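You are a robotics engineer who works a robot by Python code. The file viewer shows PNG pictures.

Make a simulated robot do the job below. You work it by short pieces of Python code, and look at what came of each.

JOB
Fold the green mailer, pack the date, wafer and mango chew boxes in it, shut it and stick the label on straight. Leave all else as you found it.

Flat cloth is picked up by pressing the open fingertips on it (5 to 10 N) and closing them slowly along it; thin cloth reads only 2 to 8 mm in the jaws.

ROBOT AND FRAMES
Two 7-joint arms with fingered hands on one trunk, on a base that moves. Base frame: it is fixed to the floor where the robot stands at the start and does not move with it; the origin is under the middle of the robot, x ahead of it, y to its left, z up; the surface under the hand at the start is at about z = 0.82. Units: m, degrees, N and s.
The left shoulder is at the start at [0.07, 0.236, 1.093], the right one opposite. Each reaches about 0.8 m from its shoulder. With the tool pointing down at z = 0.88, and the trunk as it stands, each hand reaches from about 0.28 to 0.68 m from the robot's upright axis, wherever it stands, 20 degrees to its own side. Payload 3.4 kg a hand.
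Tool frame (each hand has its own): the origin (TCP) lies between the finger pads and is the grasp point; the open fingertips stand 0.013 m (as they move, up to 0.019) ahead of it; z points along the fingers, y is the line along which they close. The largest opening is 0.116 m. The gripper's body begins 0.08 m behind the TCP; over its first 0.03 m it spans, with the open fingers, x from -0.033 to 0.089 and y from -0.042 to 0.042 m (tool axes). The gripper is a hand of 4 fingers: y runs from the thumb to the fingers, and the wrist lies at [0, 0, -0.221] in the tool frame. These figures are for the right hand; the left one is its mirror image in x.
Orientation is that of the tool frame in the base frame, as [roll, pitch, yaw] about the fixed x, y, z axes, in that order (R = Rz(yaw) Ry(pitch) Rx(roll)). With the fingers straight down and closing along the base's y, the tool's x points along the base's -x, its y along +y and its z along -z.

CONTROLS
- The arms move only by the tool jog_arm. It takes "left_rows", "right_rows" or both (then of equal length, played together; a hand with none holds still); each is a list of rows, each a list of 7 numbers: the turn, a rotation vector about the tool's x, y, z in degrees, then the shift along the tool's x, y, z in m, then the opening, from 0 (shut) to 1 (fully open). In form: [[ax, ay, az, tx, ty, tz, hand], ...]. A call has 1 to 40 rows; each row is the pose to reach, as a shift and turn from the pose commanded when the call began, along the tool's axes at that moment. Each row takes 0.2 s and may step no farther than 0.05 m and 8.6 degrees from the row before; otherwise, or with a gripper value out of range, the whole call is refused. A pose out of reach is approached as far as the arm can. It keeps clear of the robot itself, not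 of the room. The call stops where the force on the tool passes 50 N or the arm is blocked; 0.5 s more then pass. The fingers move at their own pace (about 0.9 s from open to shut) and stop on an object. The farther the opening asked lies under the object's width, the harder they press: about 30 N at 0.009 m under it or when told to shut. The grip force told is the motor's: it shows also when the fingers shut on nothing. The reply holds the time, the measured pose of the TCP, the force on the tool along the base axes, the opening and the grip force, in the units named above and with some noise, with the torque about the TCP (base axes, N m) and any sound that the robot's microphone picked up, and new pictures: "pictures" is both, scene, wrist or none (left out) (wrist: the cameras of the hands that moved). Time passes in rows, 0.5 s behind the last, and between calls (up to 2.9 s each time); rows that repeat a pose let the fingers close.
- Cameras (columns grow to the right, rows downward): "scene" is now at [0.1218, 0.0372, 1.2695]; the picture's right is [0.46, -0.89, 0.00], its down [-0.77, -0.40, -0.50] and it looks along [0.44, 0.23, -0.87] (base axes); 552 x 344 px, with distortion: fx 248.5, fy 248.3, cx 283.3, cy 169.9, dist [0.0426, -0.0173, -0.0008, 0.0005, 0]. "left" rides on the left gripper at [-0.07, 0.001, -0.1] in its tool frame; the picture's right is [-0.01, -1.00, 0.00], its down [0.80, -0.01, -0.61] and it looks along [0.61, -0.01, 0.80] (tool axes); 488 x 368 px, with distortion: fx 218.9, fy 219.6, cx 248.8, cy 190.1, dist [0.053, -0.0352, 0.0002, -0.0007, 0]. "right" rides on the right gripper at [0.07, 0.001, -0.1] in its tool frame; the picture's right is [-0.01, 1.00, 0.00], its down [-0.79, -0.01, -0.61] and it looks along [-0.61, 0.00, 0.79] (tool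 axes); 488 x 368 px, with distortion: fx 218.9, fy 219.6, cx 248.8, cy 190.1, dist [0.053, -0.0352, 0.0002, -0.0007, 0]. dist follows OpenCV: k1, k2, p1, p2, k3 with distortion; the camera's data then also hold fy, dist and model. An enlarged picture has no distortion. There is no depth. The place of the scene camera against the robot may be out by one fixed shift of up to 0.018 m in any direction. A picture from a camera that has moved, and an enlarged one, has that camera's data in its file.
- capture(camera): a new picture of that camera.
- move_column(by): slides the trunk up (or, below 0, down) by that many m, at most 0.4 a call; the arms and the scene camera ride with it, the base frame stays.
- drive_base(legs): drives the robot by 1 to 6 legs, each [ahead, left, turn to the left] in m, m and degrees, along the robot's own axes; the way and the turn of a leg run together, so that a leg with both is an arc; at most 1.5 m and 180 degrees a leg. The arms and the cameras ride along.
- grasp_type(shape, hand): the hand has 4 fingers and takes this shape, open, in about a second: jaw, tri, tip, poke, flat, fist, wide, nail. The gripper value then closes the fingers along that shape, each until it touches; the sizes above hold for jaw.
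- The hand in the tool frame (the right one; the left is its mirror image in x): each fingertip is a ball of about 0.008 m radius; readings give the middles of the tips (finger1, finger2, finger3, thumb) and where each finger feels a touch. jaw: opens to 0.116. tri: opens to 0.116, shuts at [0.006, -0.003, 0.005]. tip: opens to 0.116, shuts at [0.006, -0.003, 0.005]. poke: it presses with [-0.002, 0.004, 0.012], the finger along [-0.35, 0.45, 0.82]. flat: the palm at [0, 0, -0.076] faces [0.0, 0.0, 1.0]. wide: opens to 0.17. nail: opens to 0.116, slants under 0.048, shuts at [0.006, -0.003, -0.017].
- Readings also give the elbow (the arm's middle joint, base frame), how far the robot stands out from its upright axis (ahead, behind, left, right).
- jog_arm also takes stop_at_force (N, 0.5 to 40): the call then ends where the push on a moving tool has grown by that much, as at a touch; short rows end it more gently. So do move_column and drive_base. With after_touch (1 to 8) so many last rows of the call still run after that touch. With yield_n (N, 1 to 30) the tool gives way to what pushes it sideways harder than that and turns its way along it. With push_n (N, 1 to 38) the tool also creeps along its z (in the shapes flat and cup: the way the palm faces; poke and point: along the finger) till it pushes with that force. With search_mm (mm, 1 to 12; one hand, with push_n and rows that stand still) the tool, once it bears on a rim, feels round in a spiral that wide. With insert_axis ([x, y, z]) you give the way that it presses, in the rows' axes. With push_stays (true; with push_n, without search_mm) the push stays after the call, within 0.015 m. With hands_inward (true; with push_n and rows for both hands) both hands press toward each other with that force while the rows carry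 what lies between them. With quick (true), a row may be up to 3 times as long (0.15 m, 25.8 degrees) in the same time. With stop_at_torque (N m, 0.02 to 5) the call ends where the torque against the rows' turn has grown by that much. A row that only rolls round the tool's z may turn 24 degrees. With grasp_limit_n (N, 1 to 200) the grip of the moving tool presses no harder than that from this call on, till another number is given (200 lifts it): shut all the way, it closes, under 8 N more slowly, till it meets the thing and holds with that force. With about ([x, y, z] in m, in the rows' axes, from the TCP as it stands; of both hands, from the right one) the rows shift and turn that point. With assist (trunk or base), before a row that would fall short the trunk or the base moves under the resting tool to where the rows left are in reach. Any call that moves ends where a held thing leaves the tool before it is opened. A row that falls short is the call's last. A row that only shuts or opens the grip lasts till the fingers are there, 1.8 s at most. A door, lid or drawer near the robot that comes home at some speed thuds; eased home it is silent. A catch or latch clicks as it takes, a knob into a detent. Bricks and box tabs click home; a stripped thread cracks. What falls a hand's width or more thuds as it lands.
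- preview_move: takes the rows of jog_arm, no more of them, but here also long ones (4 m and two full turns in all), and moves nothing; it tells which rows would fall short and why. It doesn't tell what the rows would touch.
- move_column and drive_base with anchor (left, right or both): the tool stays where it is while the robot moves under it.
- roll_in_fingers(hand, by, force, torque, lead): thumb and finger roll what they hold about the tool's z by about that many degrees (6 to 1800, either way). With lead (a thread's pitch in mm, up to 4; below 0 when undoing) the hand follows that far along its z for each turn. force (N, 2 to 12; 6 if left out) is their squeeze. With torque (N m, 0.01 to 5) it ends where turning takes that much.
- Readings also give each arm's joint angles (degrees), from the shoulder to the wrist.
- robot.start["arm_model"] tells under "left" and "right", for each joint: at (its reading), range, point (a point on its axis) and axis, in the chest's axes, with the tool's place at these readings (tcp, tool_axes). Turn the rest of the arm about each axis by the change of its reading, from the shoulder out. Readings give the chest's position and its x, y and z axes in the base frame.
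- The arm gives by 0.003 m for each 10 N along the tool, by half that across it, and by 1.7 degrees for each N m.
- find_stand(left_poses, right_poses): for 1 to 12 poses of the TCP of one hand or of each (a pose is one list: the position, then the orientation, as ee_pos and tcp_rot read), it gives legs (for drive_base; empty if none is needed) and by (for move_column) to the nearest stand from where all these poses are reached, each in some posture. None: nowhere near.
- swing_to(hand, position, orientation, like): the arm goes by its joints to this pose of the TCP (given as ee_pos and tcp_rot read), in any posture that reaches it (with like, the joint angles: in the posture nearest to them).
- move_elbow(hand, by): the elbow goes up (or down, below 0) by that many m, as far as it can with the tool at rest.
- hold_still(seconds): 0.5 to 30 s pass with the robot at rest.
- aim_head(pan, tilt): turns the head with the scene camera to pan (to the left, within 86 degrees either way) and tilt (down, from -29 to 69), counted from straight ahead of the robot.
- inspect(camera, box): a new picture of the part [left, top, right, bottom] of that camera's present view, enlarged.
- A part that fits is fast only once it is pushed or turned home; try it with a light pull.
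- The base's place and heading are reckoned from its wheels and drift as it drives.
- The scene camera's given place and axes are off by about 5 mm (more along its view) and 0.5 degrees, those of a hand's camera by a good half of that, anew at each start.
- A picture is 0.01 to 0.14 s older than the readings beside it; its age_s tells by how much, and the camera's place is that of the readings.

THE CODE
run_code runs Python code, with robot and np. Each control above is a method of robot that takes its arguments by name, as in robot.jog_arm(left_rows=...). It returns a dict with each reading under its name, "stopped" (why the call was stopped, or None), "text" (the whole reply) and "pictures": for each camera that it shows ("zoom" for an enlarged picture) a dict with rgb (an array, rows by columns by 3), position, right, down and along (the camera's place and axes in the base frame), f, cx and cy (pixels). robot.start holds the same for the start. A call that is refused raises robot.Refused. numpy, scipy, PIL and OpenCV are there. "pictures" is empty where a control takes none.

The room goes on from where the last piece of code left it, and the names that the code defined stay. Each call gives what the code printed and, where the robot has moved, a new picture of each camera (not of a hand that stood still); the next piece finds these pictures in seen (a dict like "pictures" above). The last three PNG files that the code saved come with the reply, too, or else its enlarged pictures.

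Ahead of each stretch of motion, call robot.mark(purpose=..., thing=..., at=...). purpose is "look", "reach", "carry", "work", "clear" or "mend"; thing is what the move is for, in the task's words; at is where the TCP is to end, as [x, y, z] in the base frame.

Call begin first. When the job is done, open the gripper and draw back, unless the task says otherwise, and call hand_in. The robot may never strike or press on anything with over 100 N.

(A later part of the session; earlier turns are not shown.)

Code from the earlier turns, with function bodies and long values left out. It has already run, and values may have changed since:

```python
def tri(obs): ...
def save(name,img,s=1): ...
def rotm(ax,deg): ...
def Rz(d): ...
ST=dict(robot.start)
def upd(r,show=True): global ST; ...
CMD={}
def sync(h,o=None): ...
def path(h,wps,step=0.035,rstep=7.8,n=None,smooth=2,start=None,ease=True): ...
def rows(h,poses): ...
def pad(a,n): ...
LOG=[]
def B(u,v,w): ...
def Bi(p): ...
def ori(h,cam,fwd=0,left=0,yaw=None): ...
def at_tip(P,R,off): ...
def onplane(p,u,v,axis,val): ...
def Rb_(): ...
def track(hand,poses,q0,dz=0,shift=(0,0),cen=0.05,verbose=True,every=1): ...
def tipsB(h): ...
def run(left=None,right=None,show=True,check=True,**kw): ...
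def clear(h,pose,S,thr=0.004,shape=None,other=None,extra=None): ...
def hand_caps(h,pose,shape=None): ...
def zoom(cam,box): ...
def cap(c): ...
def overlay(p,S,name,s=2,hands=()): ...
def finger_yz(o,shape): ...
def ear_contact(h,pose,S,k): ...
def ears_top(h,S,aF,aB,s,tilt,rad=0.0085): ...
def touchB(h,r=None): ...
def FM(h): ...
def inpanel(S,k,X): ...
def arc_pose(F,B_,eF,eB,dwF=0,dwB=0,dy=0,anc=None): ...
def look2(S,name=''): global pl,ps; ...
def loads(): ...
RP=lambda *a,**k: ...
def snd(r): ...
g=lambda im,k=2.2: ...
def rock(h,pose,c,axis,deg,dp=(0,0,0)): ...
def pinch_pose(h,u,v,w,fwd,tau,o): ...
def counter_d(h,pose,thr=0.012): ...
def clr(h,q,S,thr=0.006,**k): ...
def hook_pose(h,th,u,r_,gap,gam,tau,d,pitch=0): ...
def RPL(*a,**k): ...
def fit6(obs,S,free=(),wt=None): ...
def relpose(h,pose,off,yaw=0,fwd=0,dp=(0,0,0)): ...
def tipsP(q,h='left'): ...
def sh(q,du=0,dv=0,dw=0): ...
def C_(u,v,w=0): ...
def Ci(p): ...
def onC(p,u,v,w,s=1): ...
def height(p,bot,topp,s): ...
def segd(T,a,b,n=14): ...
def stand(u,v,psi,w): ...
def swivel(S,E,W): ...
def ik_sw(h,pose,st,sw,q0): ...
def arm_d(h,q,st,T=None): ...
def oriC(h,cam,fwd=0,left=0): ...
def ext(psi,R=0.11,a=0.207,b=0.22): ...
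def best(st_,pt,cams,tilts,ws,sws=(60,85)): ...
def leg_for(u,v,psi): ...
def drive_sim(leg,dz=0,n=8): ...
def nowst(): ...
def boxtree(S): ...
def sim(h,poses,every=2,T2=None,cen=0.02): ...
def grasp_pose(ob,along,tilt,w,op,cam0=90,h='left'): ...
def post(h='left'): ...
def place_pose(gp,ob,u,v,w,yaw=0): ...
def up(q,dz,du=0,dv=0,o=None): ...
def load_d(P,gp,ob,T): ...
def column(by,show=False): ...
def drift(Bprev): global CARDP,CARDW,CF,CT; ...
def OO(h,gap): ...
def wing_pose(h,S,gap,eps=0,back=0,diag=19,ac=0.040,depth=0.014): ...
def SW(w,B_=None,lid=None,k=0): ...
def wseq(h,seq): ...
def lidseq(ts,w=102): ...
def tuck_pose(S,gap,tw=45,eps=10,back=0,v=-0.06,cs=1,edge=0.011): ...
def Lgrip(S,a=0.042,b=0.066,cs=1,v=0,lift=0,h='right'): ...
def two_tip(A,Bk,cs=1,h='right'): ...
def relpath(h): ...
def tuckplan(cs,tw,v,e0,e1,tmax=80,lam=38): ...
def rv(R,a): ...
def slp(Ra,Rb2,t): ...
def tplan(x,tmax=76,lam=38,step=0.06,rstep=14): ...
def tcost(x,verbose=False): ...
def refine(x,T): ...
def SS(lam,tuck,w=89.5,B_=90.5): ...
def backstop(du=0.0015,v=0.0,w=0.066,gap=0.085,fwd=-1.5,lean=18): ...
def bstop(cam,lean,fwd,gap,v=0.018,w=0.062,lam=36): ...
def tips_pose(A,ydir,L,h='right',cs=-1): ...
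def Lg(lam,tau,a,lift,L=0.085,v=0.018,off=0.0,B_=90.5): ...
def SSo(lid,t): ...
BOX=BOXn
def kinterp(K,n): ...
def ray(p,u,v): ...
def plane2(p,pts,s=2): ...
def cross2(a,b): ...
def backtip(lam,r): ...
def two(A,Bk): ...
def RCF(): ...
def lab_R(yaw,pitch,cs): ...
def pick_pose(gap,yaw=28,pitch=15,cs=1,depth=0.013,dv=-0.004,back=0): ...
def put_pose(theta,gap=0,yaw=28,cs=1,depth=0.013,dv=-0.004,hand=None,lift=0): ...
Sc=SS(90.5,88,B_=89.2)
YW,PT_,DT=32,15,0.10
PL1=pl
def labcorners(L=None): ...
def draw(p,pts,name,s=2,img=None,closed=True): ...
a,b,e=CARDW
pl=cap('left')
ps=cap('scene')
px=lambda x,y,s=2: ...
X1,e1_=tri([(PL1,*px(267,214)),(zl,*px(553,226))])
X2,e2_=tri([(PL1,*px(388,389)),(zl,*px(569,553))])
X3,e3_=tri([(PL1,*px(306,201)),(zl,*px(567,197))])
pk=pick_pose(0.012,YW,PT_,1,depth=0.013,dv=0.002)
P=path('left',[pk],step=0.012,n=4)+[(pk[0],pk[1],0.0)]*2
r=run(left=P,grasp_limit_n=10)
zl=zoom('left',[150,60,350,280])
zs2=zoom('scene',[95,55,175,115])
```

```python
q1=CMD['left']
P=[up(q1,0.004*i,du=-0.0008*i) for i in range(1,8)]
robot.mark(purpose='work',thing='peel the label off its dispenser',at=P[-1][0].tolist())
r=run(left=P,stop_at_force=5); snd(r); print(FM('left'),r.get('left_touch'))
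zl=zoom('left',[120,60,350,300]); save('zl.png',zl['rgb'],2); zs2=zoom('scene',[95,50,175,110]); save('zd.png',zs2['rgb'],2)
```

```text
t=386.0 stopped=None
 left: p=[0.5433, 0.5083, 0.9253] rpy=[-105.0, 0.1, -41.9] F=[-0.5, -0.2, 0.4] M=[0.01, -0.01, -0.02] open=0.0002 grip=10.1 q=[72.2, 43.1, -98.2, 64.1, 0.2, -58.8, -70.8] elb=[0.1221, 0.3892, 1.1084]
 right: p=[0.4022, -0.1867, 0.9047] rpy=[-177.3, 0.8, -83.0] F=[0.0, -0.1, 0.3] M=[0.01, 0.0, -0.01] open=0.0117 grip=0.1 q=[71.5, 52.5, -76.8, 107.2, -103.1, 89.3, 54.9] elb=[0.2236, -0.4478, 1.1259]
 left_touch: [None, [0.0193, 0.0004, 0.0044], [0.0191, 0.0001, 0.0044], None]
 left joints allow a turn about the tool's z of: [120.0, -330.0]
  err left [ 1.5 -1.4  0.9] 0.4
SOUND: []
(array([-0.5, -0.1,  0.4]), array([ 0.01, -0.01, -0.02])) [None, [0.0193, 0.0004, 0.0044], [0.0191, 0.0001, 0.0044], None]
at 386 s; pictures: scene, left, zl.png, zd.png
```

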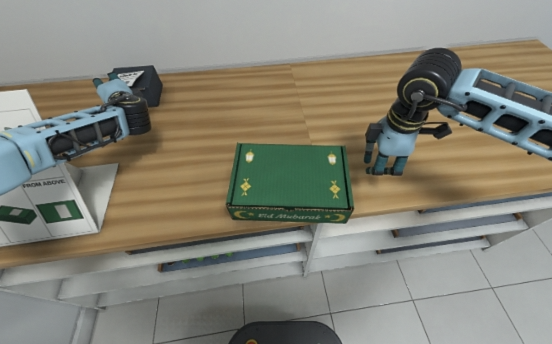

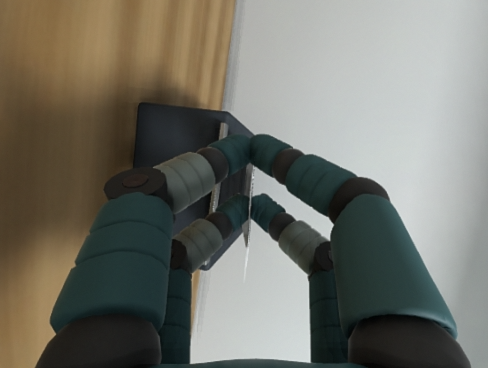

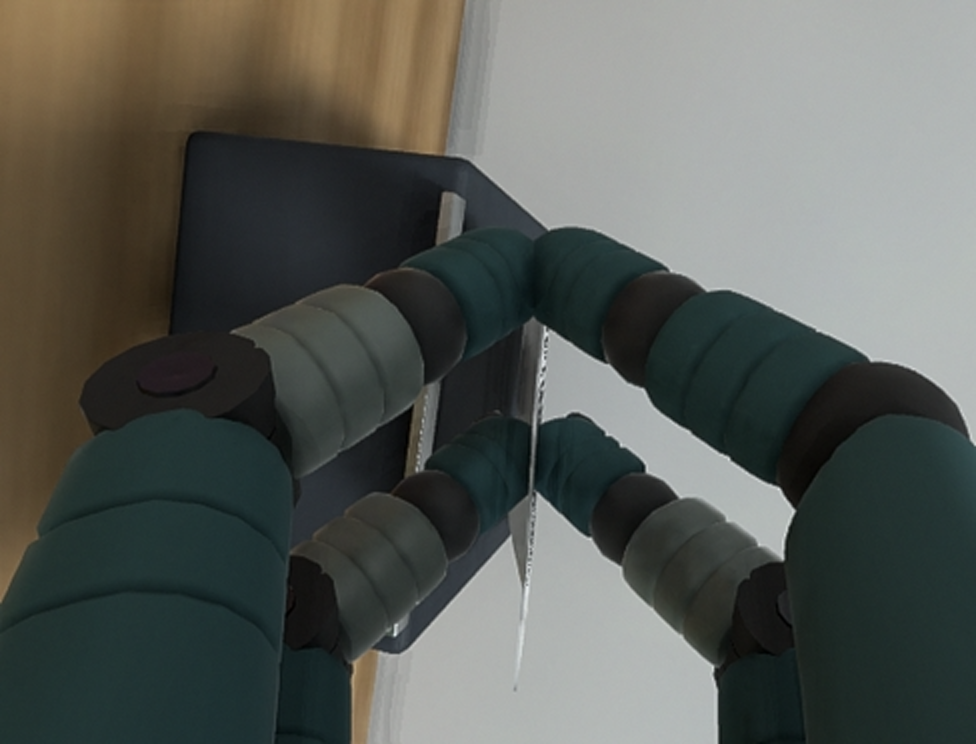

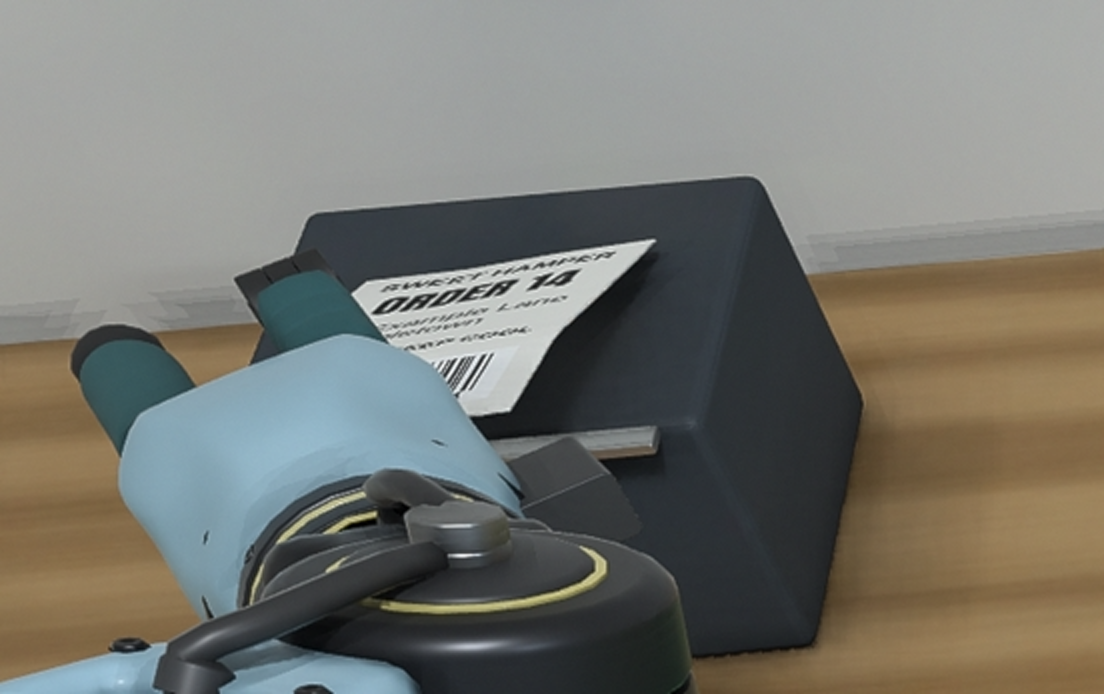

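```python
robot.mark(purpose='carry',thing='label',at=put_pose(12,0,YW,1,hand=35)[0].tolist())
r=column(DT); snd(r); print(FM('left'),r.get('left_touch'))
zl=zoom('left',[120,60,350,300]); save('zl.png',zl['rgb'],2); zs2=zoom('scene',[85,65,185,135]); save('zd.png',zs2['rgb'],2)
```

```text
column None [('left', [2.6, -4.0, -1.6]), ('right', [3.4, -0.5, -5.2])]
SOUND: []
(array([-0.4, -0.5, -0.3]), array([-0.02, -0.02,  0.03])) [None, [0.0199, 0.0, 0.0047], [0.019, 0.0001, 0.0038], None]
at 388 s; pictures: scene, right, left, zl.png, zd.png
```

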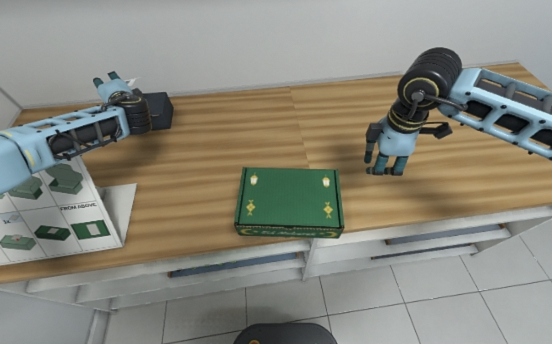

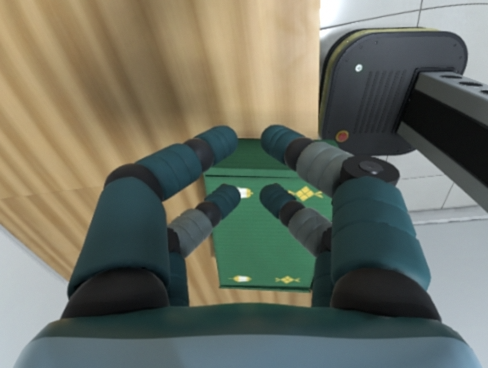

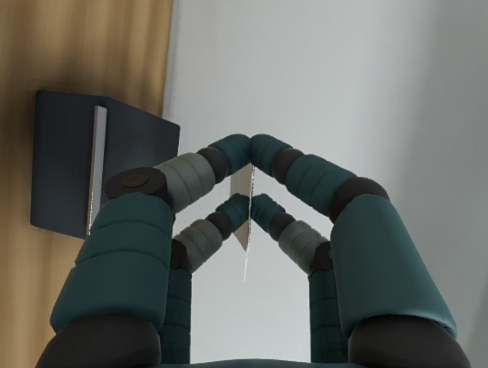

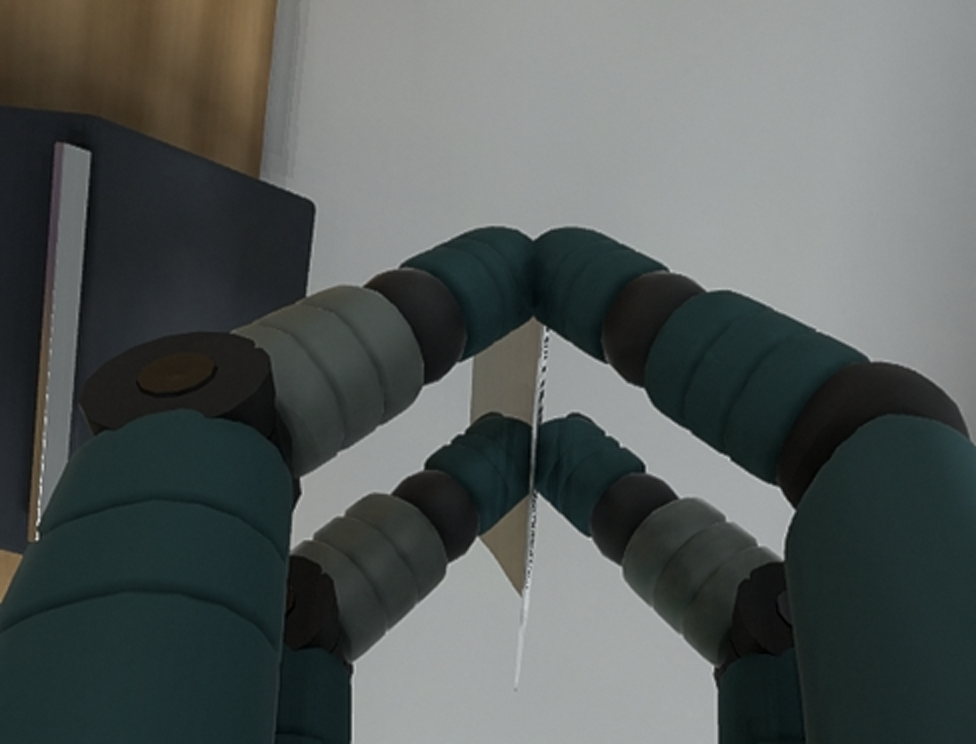

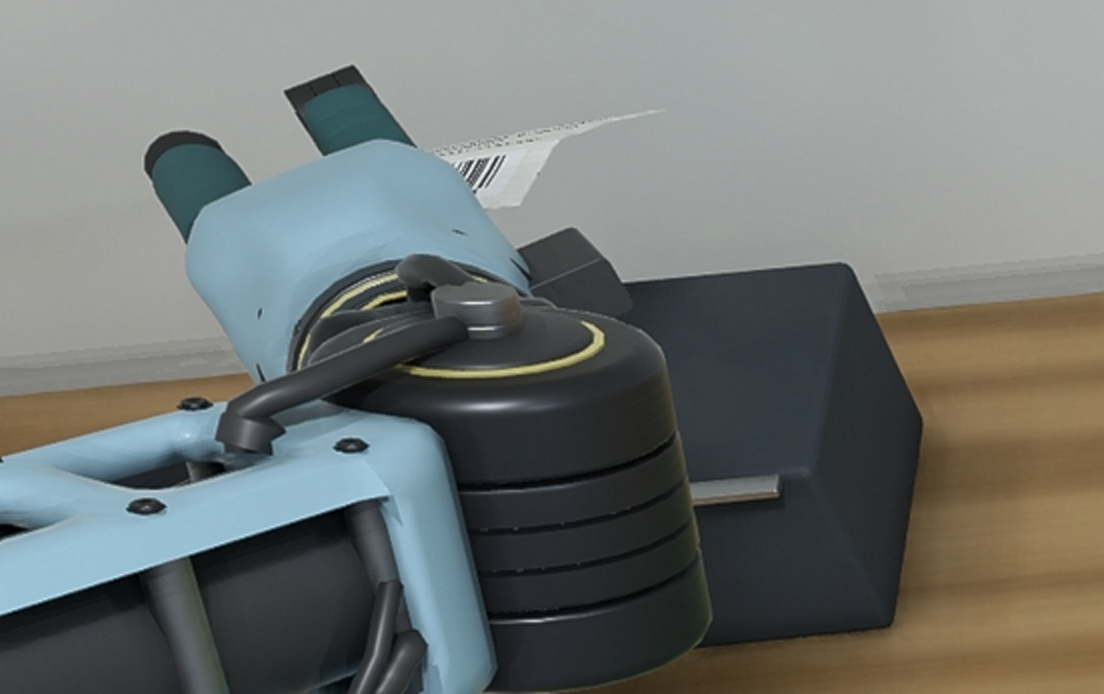

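```python
ZB=zoom('scene',[222,155,358,245]); save('zs.png',g(ZB['rgb']),2)
pr=cap('right'); zr=zoom('right',[180,150,360,300]); save('zr.png',g(zr['rgb']),2)
def onB(p,x,y,w,s=2): return onplane(p,*px(x,y,s),2,w)
Lc=np.array([onB(ZB,x,y,0.0795) for x,y in ((218,94),(893,112),(930,552),(162,527))]); print(Lc.round(4))
print('centre',Lc.mean(0).round(4),'yaws',[round(np.degrees(np.arctan2(-(Lc[i]-Lc[j])[0],(Lc[i]-Lc[j])[1])),2) for i,j in ((0,1),(3,2))],[round(np.degrees(np.arctan2((Lc[i]-Lc[j])[1],(Lc[i]-Lc[j])[0])),2) for i,j in ((0,3),(1,2))])
```

```text
[[ 0.0841  0.1191  0.0795]
 [ 0.0803 -0.1216  0.0795]
 [-0.0837 -0.1172  0.0795]
 [-0.0797  0.1197  0.0795]]
centre [0.0002 0.     0.0795] yaws [np.float64(-0.92), np.float64(-0.96)] [np.float64(-0.2), np.float64(-1.54)]
at 388 s; pictures: zs.png, zr.png
```

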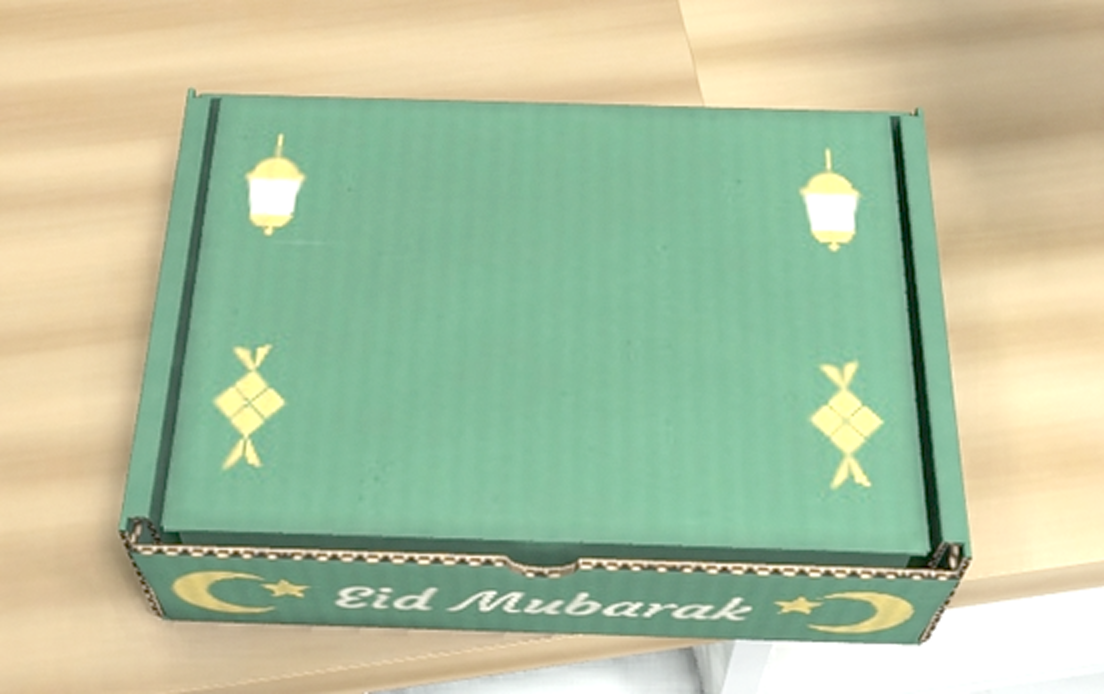

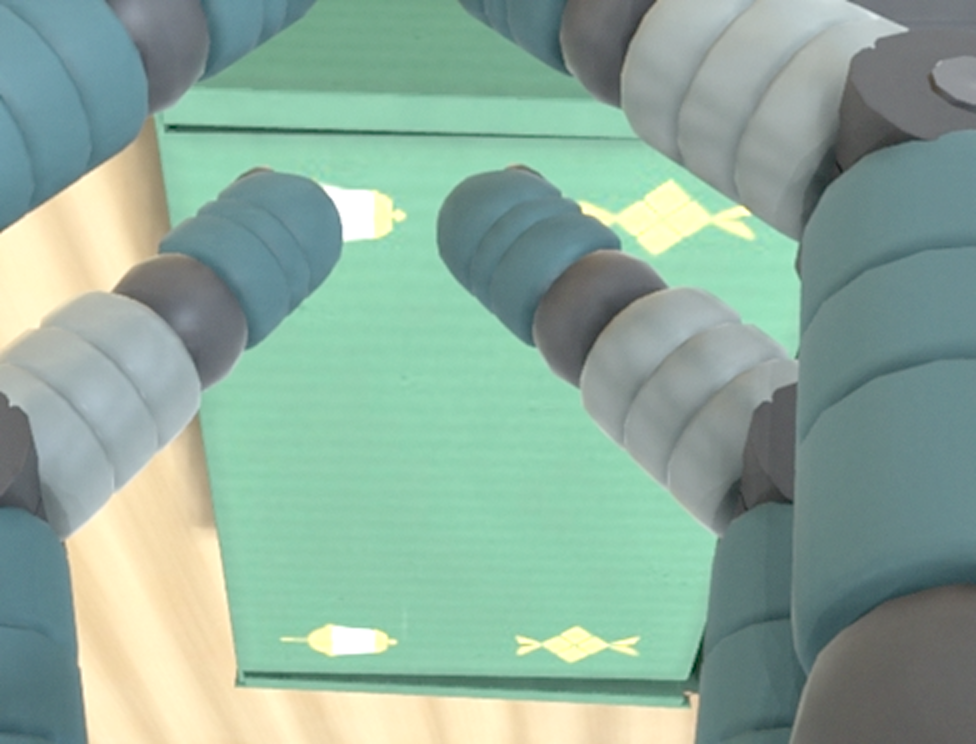

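```python
Lc=np.array([onB(ZB,x,y,0.0795) for x,y in ((219,98),(892,116),(930,555),(163,531))]); c=Lc.mean(0); print(c.round(4))
BOX={'o':B(c[0],c[1],0),'yaw':BOX['yaw']-0.93}; print(BOX)
def hold_pose(u,v,w,pitch,gap=0,yaw=YW,dyaw=0):
    R=Rb_()@Rz(dyaw)@rotm([0,1,0],pitch)@lab_R(yaw,0,1)
    return (at_tip(B(u,v,w),R,[0.019,0,0.0045]),R,OO('left',gap))
hv=hold_pose(-0.027,-0.020,0.0795+0.055+0.028,22)
q1=CMD['left']
PL=path('left',[(C_(0.28,0.27,0.21),slp(q1[1],hv[1],0.3),0),(C_(0.10,0.08,0.195),slp(q1[1],hv[1],0.85),0),hv],step=0.04)
Rv=ori('right',-90,fwd=0)
PR=[CMD['right']]*(len(PL)-7)+path('right',[(B(0.04,-0.125,0.15),Rv,OO('right',0.04))],n=7)
print(len(PL),robot.preview_move(left_rows=rows('left',PL),right_rows=rows('right',PR))['text'].split('\n')[0])
sim('left',PL,2); print(clear('left',hv,Sc,0.01,other=hand_caps('right',PR[-1])))
```

```text
[-0.0012 -0.0001  0.0795]
{'o': array([ 0.3556, -0.0002,  0.82  ]), 'yaw': 6.050328576346962}
16 left hand would fall short: row 16 (row 16: joint 2, 6 at its end (1 is at the shoulder); short by 0.01 m and 0.0 degrees; the last pose is in reach with the trunk moved by -0.25 m; with assist the robot looks for a place from which the rows are in reach)
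0 [0.352 0.402 0.205] [71, 43, -97, 67, 0, -62, -72] e 0 sw 98 card [197, 65, 77, 60] 
2 [0.315 0.334 0.208] [69, 42, -94, 80, -2, -74, -75] e 0 sw 93 card [194, 116, 140, 70] 
4 [0.277 0.267 0.21 ] [67, 38, -92, 87, -3, -85, -78] e 0 sw 88 card [185, 156, 208, 124] 
6 [0.224 0.211 0.205] [63, 34, -90, 96, -6, -96, -81] e 0 sw 82 card [178, 178, 270, 179] 
8 [0.171 0.155 0.201] [51, 27, -81, 100, -17, -104, -89] e 0 sw 67 card [176, 186, 333, 240] 
10 [0.119 0.1   0.197] [25, 10, -60, 100, -47, -100, -111] e 0 sw 31 card [227, 237, 398, 302] 
12 [0.062 0.049 0.186] [10, -5, -56, 97, -67, -95, -117] e 0 sw 7 card [302, 312, 460, 352] 
14 [0.002 0.002 0.171] [4, -13, -62, 91, -75, -97, -114] e 0 sw -3 card [349, 359, 521, 404] 
15 [-0.012 -0.009  0.168] [3, -14, -64, 88, -76, -99, -112] e 0 sw -4 card [357, 367, 535, 417]
at 388 s; pictures: scene
```

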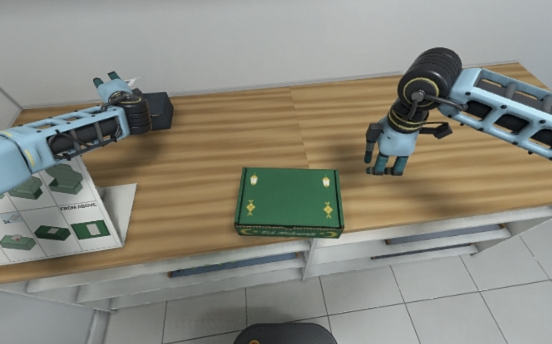

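```python
fin=hold_pose(-0.044,-0.020,0.0795+0.02,38); wd=hold_pose(-0.075,-0.020,0.0795+0.035,38,gap=0.012)
tail=path('left',[fin,wd],start=hv,step=0.04)
def pv(P): return robot.preview_move(left_rows=rows('left',P))['text'].split('\n')[0][:150]
for nm,W in {
 'a':[(C_(0.28,0.27,0.21),slp(q1[1],hv[1],0.3),0),(C_(0.10,0.08,0.195),slp(q1[1],hv[1],0.85),0),hv],
 'b':[(C_(0.26,0.30,0.19),q1[1],0),(C_(0.03,0.16,0.17),Rz(12)@q1[1],0),hv],
 'c':[(C_(0.26,0.30,0.19),q1[1],0),(C_(0.0,0.20,0.19),hv[1],0),hv],
 'd':[(C_(0.28,0.25,0.17),Rz(-10)@q1[1],0),(C_(0.12,0.0,0.17),Rz(-15)@hv[1],0),hv],
 'e':[(C_(0.28,0.27,0.19),Rz(8)@q1[1],0),(C_(0.15,0.08,0.18),Rz(12)@q1[1],0),hv]}.items():
    P=path('left',W,step=0.045); print(nm,len(P),pv(P+tail))
```

```text
a 14 left hand would fall short: row 14 (row 14: joint 2, 6 at its end (1 is at the shoulder); short by 0.01 m and 0.0 degrees; another posture of the arm 
b 15 left hand would fall short: row 15 (row 15: joint 2, 6 at its end (1 is at the shoulder); short by 0.022 m and 3.0 degrees; another posture of the arm
c 16 left hand would fall short: row 16, 17, 18, 19, 20 (row 16: the arm would meet the robot's body; short by 0.021 m and 0.0 degrees; another posture of 
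d 15 left hand would fall short: row 15, 16, 17, 18, 19 (row 15: the arm would meet the robot's body; short by 0.011 m and 1.0 degrees; another posture of 
e 15 left hand would fall short: row 15 (row 15: joint 2, 6 at its end (1 is at the shoulder); short by 0.012 m and 1.0 degrees; another posture of the arm
at 388 s; pictures: scene
```

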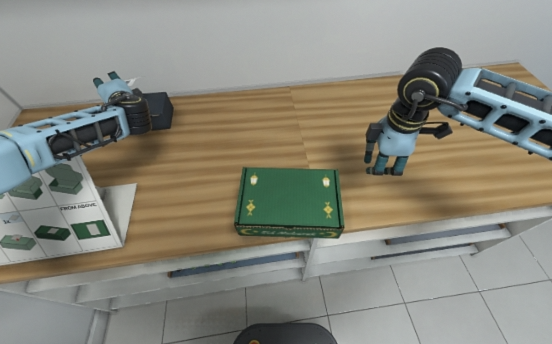

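```python
def shB(P,du,dv,dw=0): return [sh(q,du,dv,dw) for q in P]
for du,dv in ((0,0.05),(0,0.09),(0.03,0.07),(0,0.13),(0.03,0.11)):
    out=[]
    for pit in (22,12,4):
        hv_=hold_pose(-0.027+du,-0.020+dv,0.1625,pit)
        P=path('left',[(C_(0.28,0.27,0.21),slp(q1[1],hv_[1],0.3),0),(C_(0.12,0.11+dv*0.6,0.195),slp(q1[1],hv_[1],0.85),0),hv_],step=0.045)
        P+=path('left',shB([fin,wd],du,dv),start=hv_,step=0.04)
        t=pv(P); out.append('ok' if 'every' in t else t[28:95])
    pin=(B(0.04+du,-0.02+dv,0.092),Rv,0.0); PRx=path('right',[sh(pin,dw=0.04),pin],step=0.045)
    o=track('right',PRx,ST['right_joint angles'],verbose=False,cen=0.02)
    print(du,dv,out,'| right',robot.preview_move(right_rows=rows('right',PRx))['text'].split('\n')[0][:60],o[-1][0].round())
```

```text
0 0.05 ['ok', 'ok', 'ok'] | right every row is in reach [  75.    6.  -96.   68. -101.   78.   66.]
0 0.09 ['ok', 'ok', 'ok'] | right every row is in reach [  75.   -3.  -96.   58. -100.   77.   65.]
0.03 0.07 ['ok', 'ok', 'ok'] | right every row is in reach [ 75.  -3. -95.  51. -99.  77.  58.]
0 0.13 ['ok', 'ok', 'ok'] | right every row is in reach [  74.  -13.  -95.   44. -101.   78.   62.]
0.03 0.11 ['ok', 'ok', 'ok'] | right every row is in reach [  74.  -14.  -94.   35. -100.   77.   54.]
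at 388 s; pictures: scene
```

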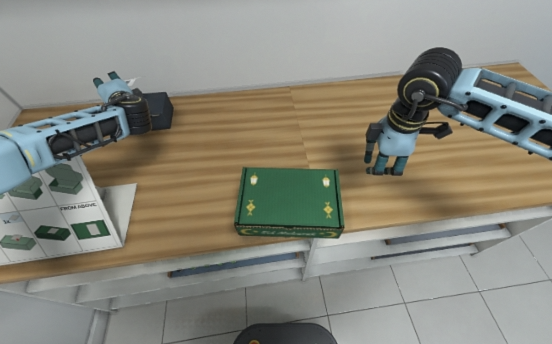

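```python
r=upd(robot.drive_base(legs=[[-0.005,-0.09,0]]),True); LOG.append(r); snd(r); print(r.get('left_touch'))
for h in ('left','right'): sync(h)
ZB=zoom('scene',[180,155,316,245]); overlay(ZB,Sc,'zs2.png'); save('zs.png',g(ZB['rgb']),2)
```

```text
t=389.7 stopped=None
 left: p=[0.5531, 0.4155, 1.0235] rpy=[-105.1, 0.0, -41.6] F=[0.1, 0.3, -1.1] M=[0.03, 0.0, -0.02] open=0.0002 grip=9.9 q=[72.6, 42.9, -98.7, 64.1, 0.8, -59.4, -70.8] elb=[0.1349, 0.296, 1.2066]
 right: p=[0.4109, -0.2795, 1.0061] rpy=[-177.2, 0.7, -83.3] F=[0.1, 0.8, 0.2] M=[-0.02, -0.01, -0.01] open=0.0117 grip=0.1 q=[71.6, 52.7, -76.8, 107.4, -102.9, 89.5, 54.9] elb=[0.2282, -0.5405, 1.2245]
 left_touch: [None, [0.0193, -0.0001, 0.0041], [0.0189, 0.0003, 0.0039], None]
SOUND: []
[None, [0.0193, -0.0001, 0.0041], [0.0189, 0.0003, 0.0039], None]
at 390 s; pictures: scene, right, left, zs2.png, zs.png
```

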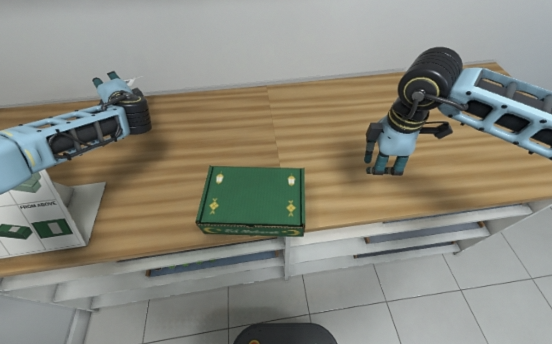

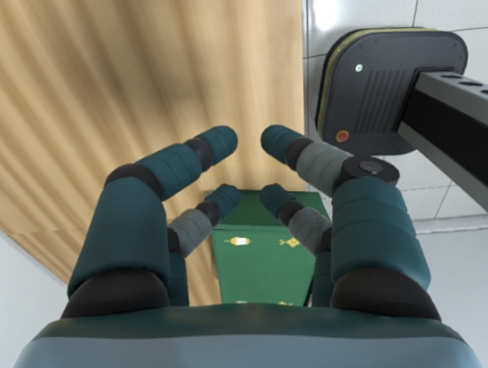

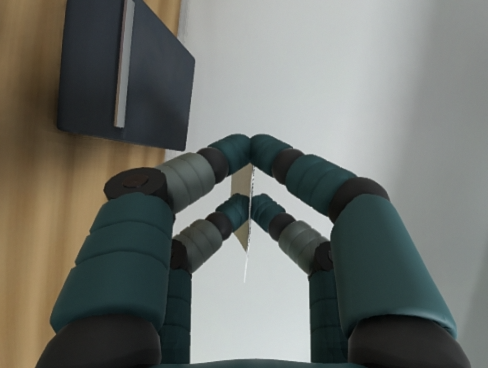

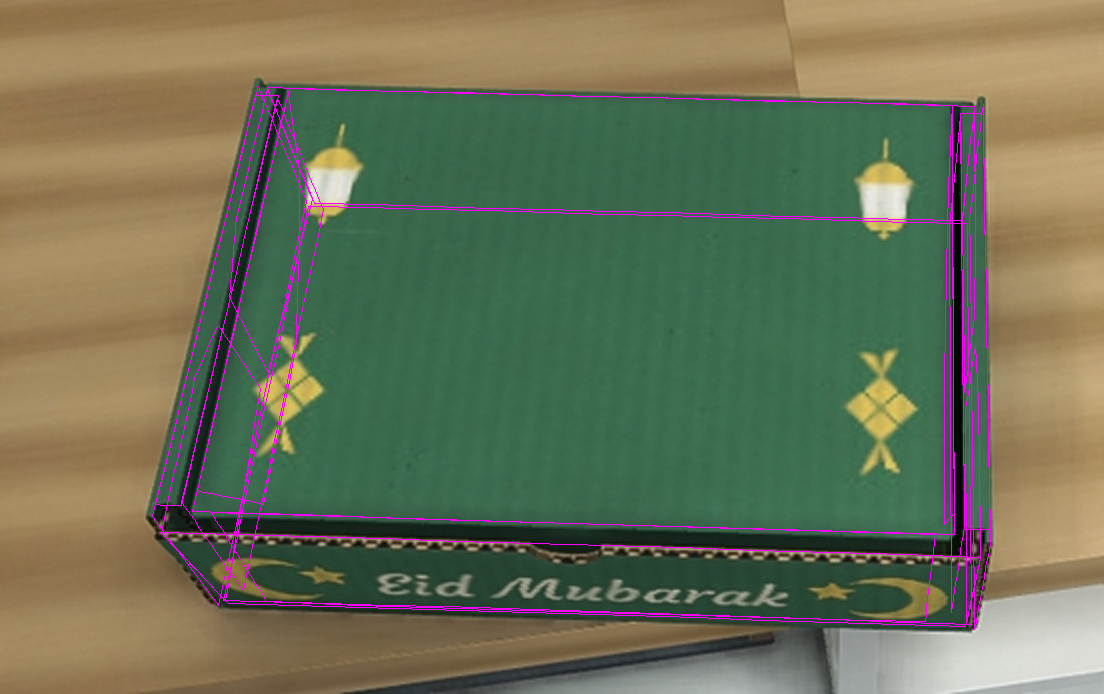

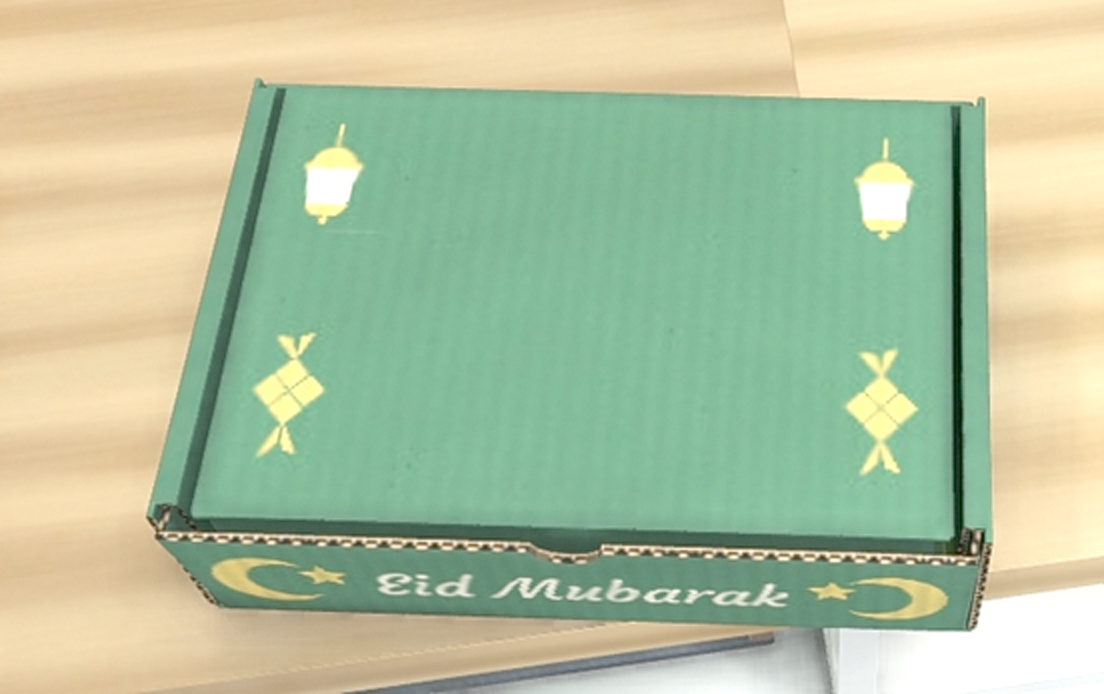

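```python
Lc=np.array([onB(ZB,x,y,0.0795) for x,y in ((285,88),(952,105),(953,540),(192,516))]); c=Lc.mean(0); print(Lc.round(4))
yw=np.mean([np.degrees(np.arctan2(-(Lc[i]-Lc[j])[0],(Lc[i]-Lc[j])[1])) for i,j in ((0,1),(3,2))]); print(c.round(4),yw)
Bprev=dict(BOX); BOX={'o':B(c[0],c[1],0),'yaw':BOX['yaw']+float(yw)}; drift(Bprev)
hv=hold_pose(-0.027,-0.020,0.0795+0.055+0.028,22); q1=CMD['left']
fin=hold_pose(-0.044,-0.020,0.0795+0.02,38); wd=hold_pose(-0.075,-0.020,0.0795+0.035,38,gap=0.012)
PL=path('left',[(C_(0.24,0.19,0.205),slp(q1[1],hv[1],0.35),0),(C_(0.10,0.05,0.19),slp(q1[1],hv[1],0.85),0),hv],step=0.04)
Rv=ori('right',-90,fwd=0)
PR=[CMD['right']]*(len(PL)-8)+path('right',[(B(0.04,-0.125,0.15),Rv,OO('right',0.04))],n=8)
t=robot.preview_move(left_rows=rows('left',PL+path('left',[fin,wd],start=hv)),right_rows=rows('right',pad(PR,len(PL)+len(path('left',[fin,wd],start=hv)))))['text'].split('\n')[0]; print(len(PL),t)
if 'every row' in t:
    r=run(PL,PR); snd(r); print(r.get('left_touch'))
    zs=zoom('scene',[180,140,316,245]); save('zs.png',zs['rgb'],2); pr=cap('right'); save('r.png',pr['rgb'],2); pl=cap('left'); save('l.png',pl['rgb'],2)
```

```text
[[ 0.0817  0.1201  0.0795]
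 [ 0.0817 -0.1191  0.0795]
 [-0.0816 -0.1186  0.0795]
 [-0.0812  0.1179  0.0795]]
[0.0002 0.0001 0.0795] -0.03843563558996043
14 every row is in reach
t=393.1 stopped=None
 left: p=[0.3164, -0.0111, 0.9881] rpy=[-108.8, 11.6, -53.7] F=[0.4, 0.2, 0.5] M=[0.0, 0.0, 0.01] open=0.0002 grip=10.0 q=[22.4, 10.8, -78.0, 107.4, -50.2, -115.6, -105.5] elb=[0.0572, 0.1377, 1.0278]
 right: p=[0.4089, -0.1206, 0.9693] rpy=[180.0, 0.3, -83.6] F=[0.3, -0.9, -1.3] M=[-0.02, 0.01, 0.02] open=0.0395 grip=0.0 q=[71.7, 20.9, -81.2, 84.8, -107.2, 90.3, 64.8] elb=[0.2792, -0.4017, 1.199]
 left_touch: [None, [0.019, 0.0, 0.0039], [0.0185, 0.0004, 0.0038], None]
 left joints allow a turn about the tool's z of: [60.0, -290.0]
 right joints allow a turn about the tool's z of: [110.0, -230.0]
  err left [-0.4 -0.5  0.4] 0.3
  err right [ 0.2 -0.3 -0.7] 0.5
SOUND: []
[None, [0.019, 0.0, 0.0039], [0.0185, 0.0004, 0.0038], None]
at 393 s; pictures: scene, right, left, zs.png, r.png, l.png
```

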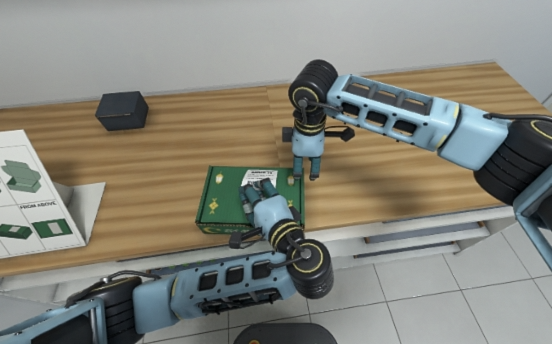

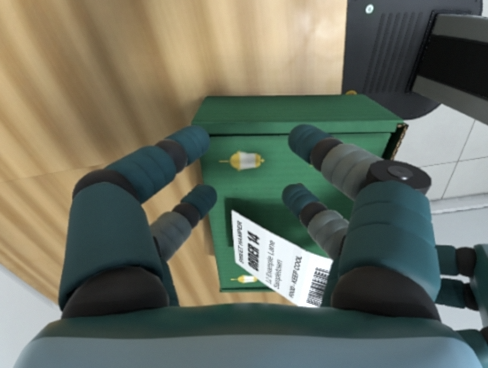

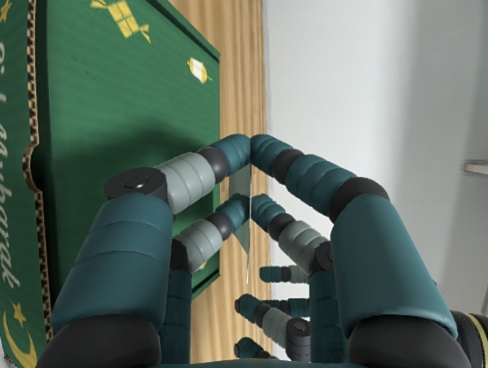

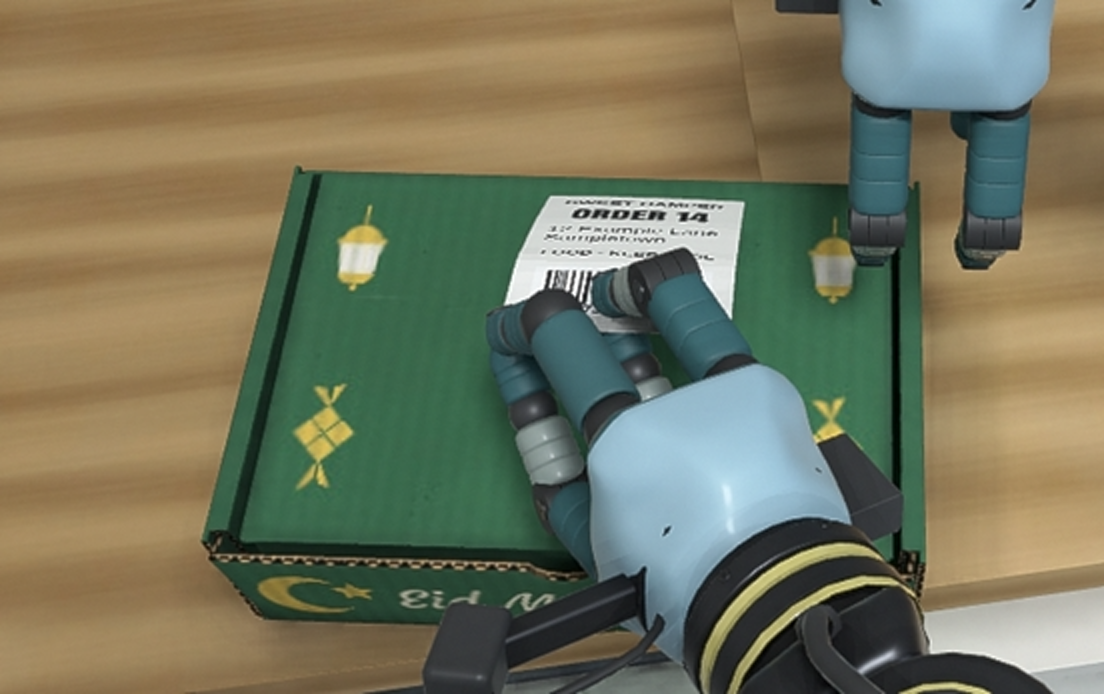

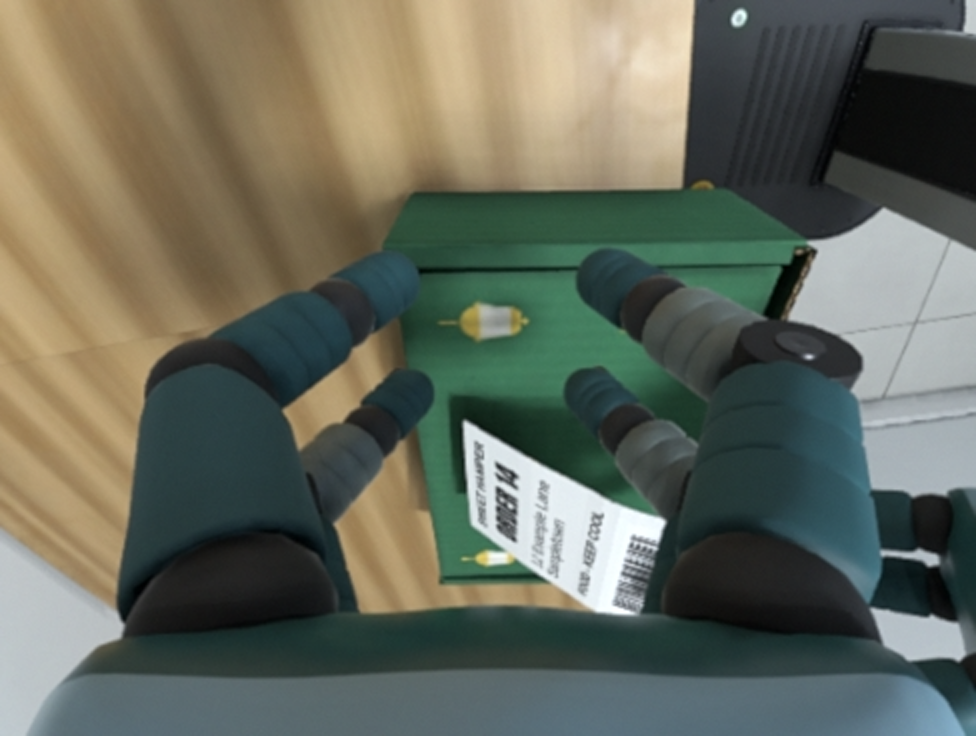

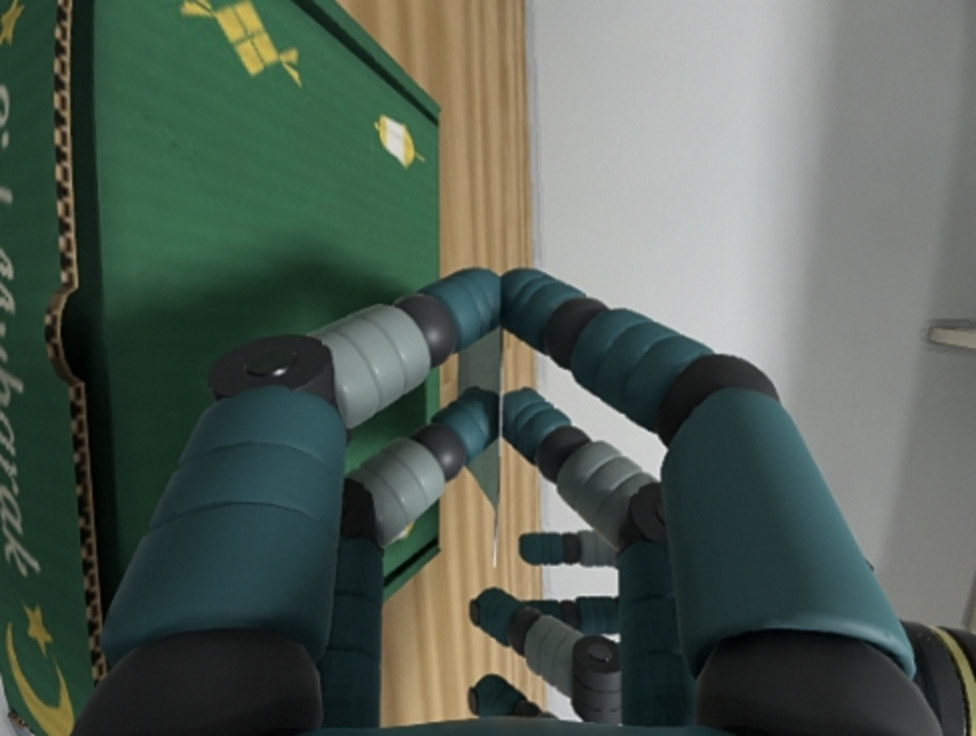

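```python
zs=zoom('scene',[228,158,292,198]); save('zs.png',zs['rgb'],2); zr=zoom('right',[205,185,355,315]); save('zr.png',zr['rgb'],2); zl=zoom('left',[190,140,310,300]); save('zl.png',g(zl['rgb']),2)
```

```text
at 393 s; pictures: zs.png, zr.png, zl.png
```

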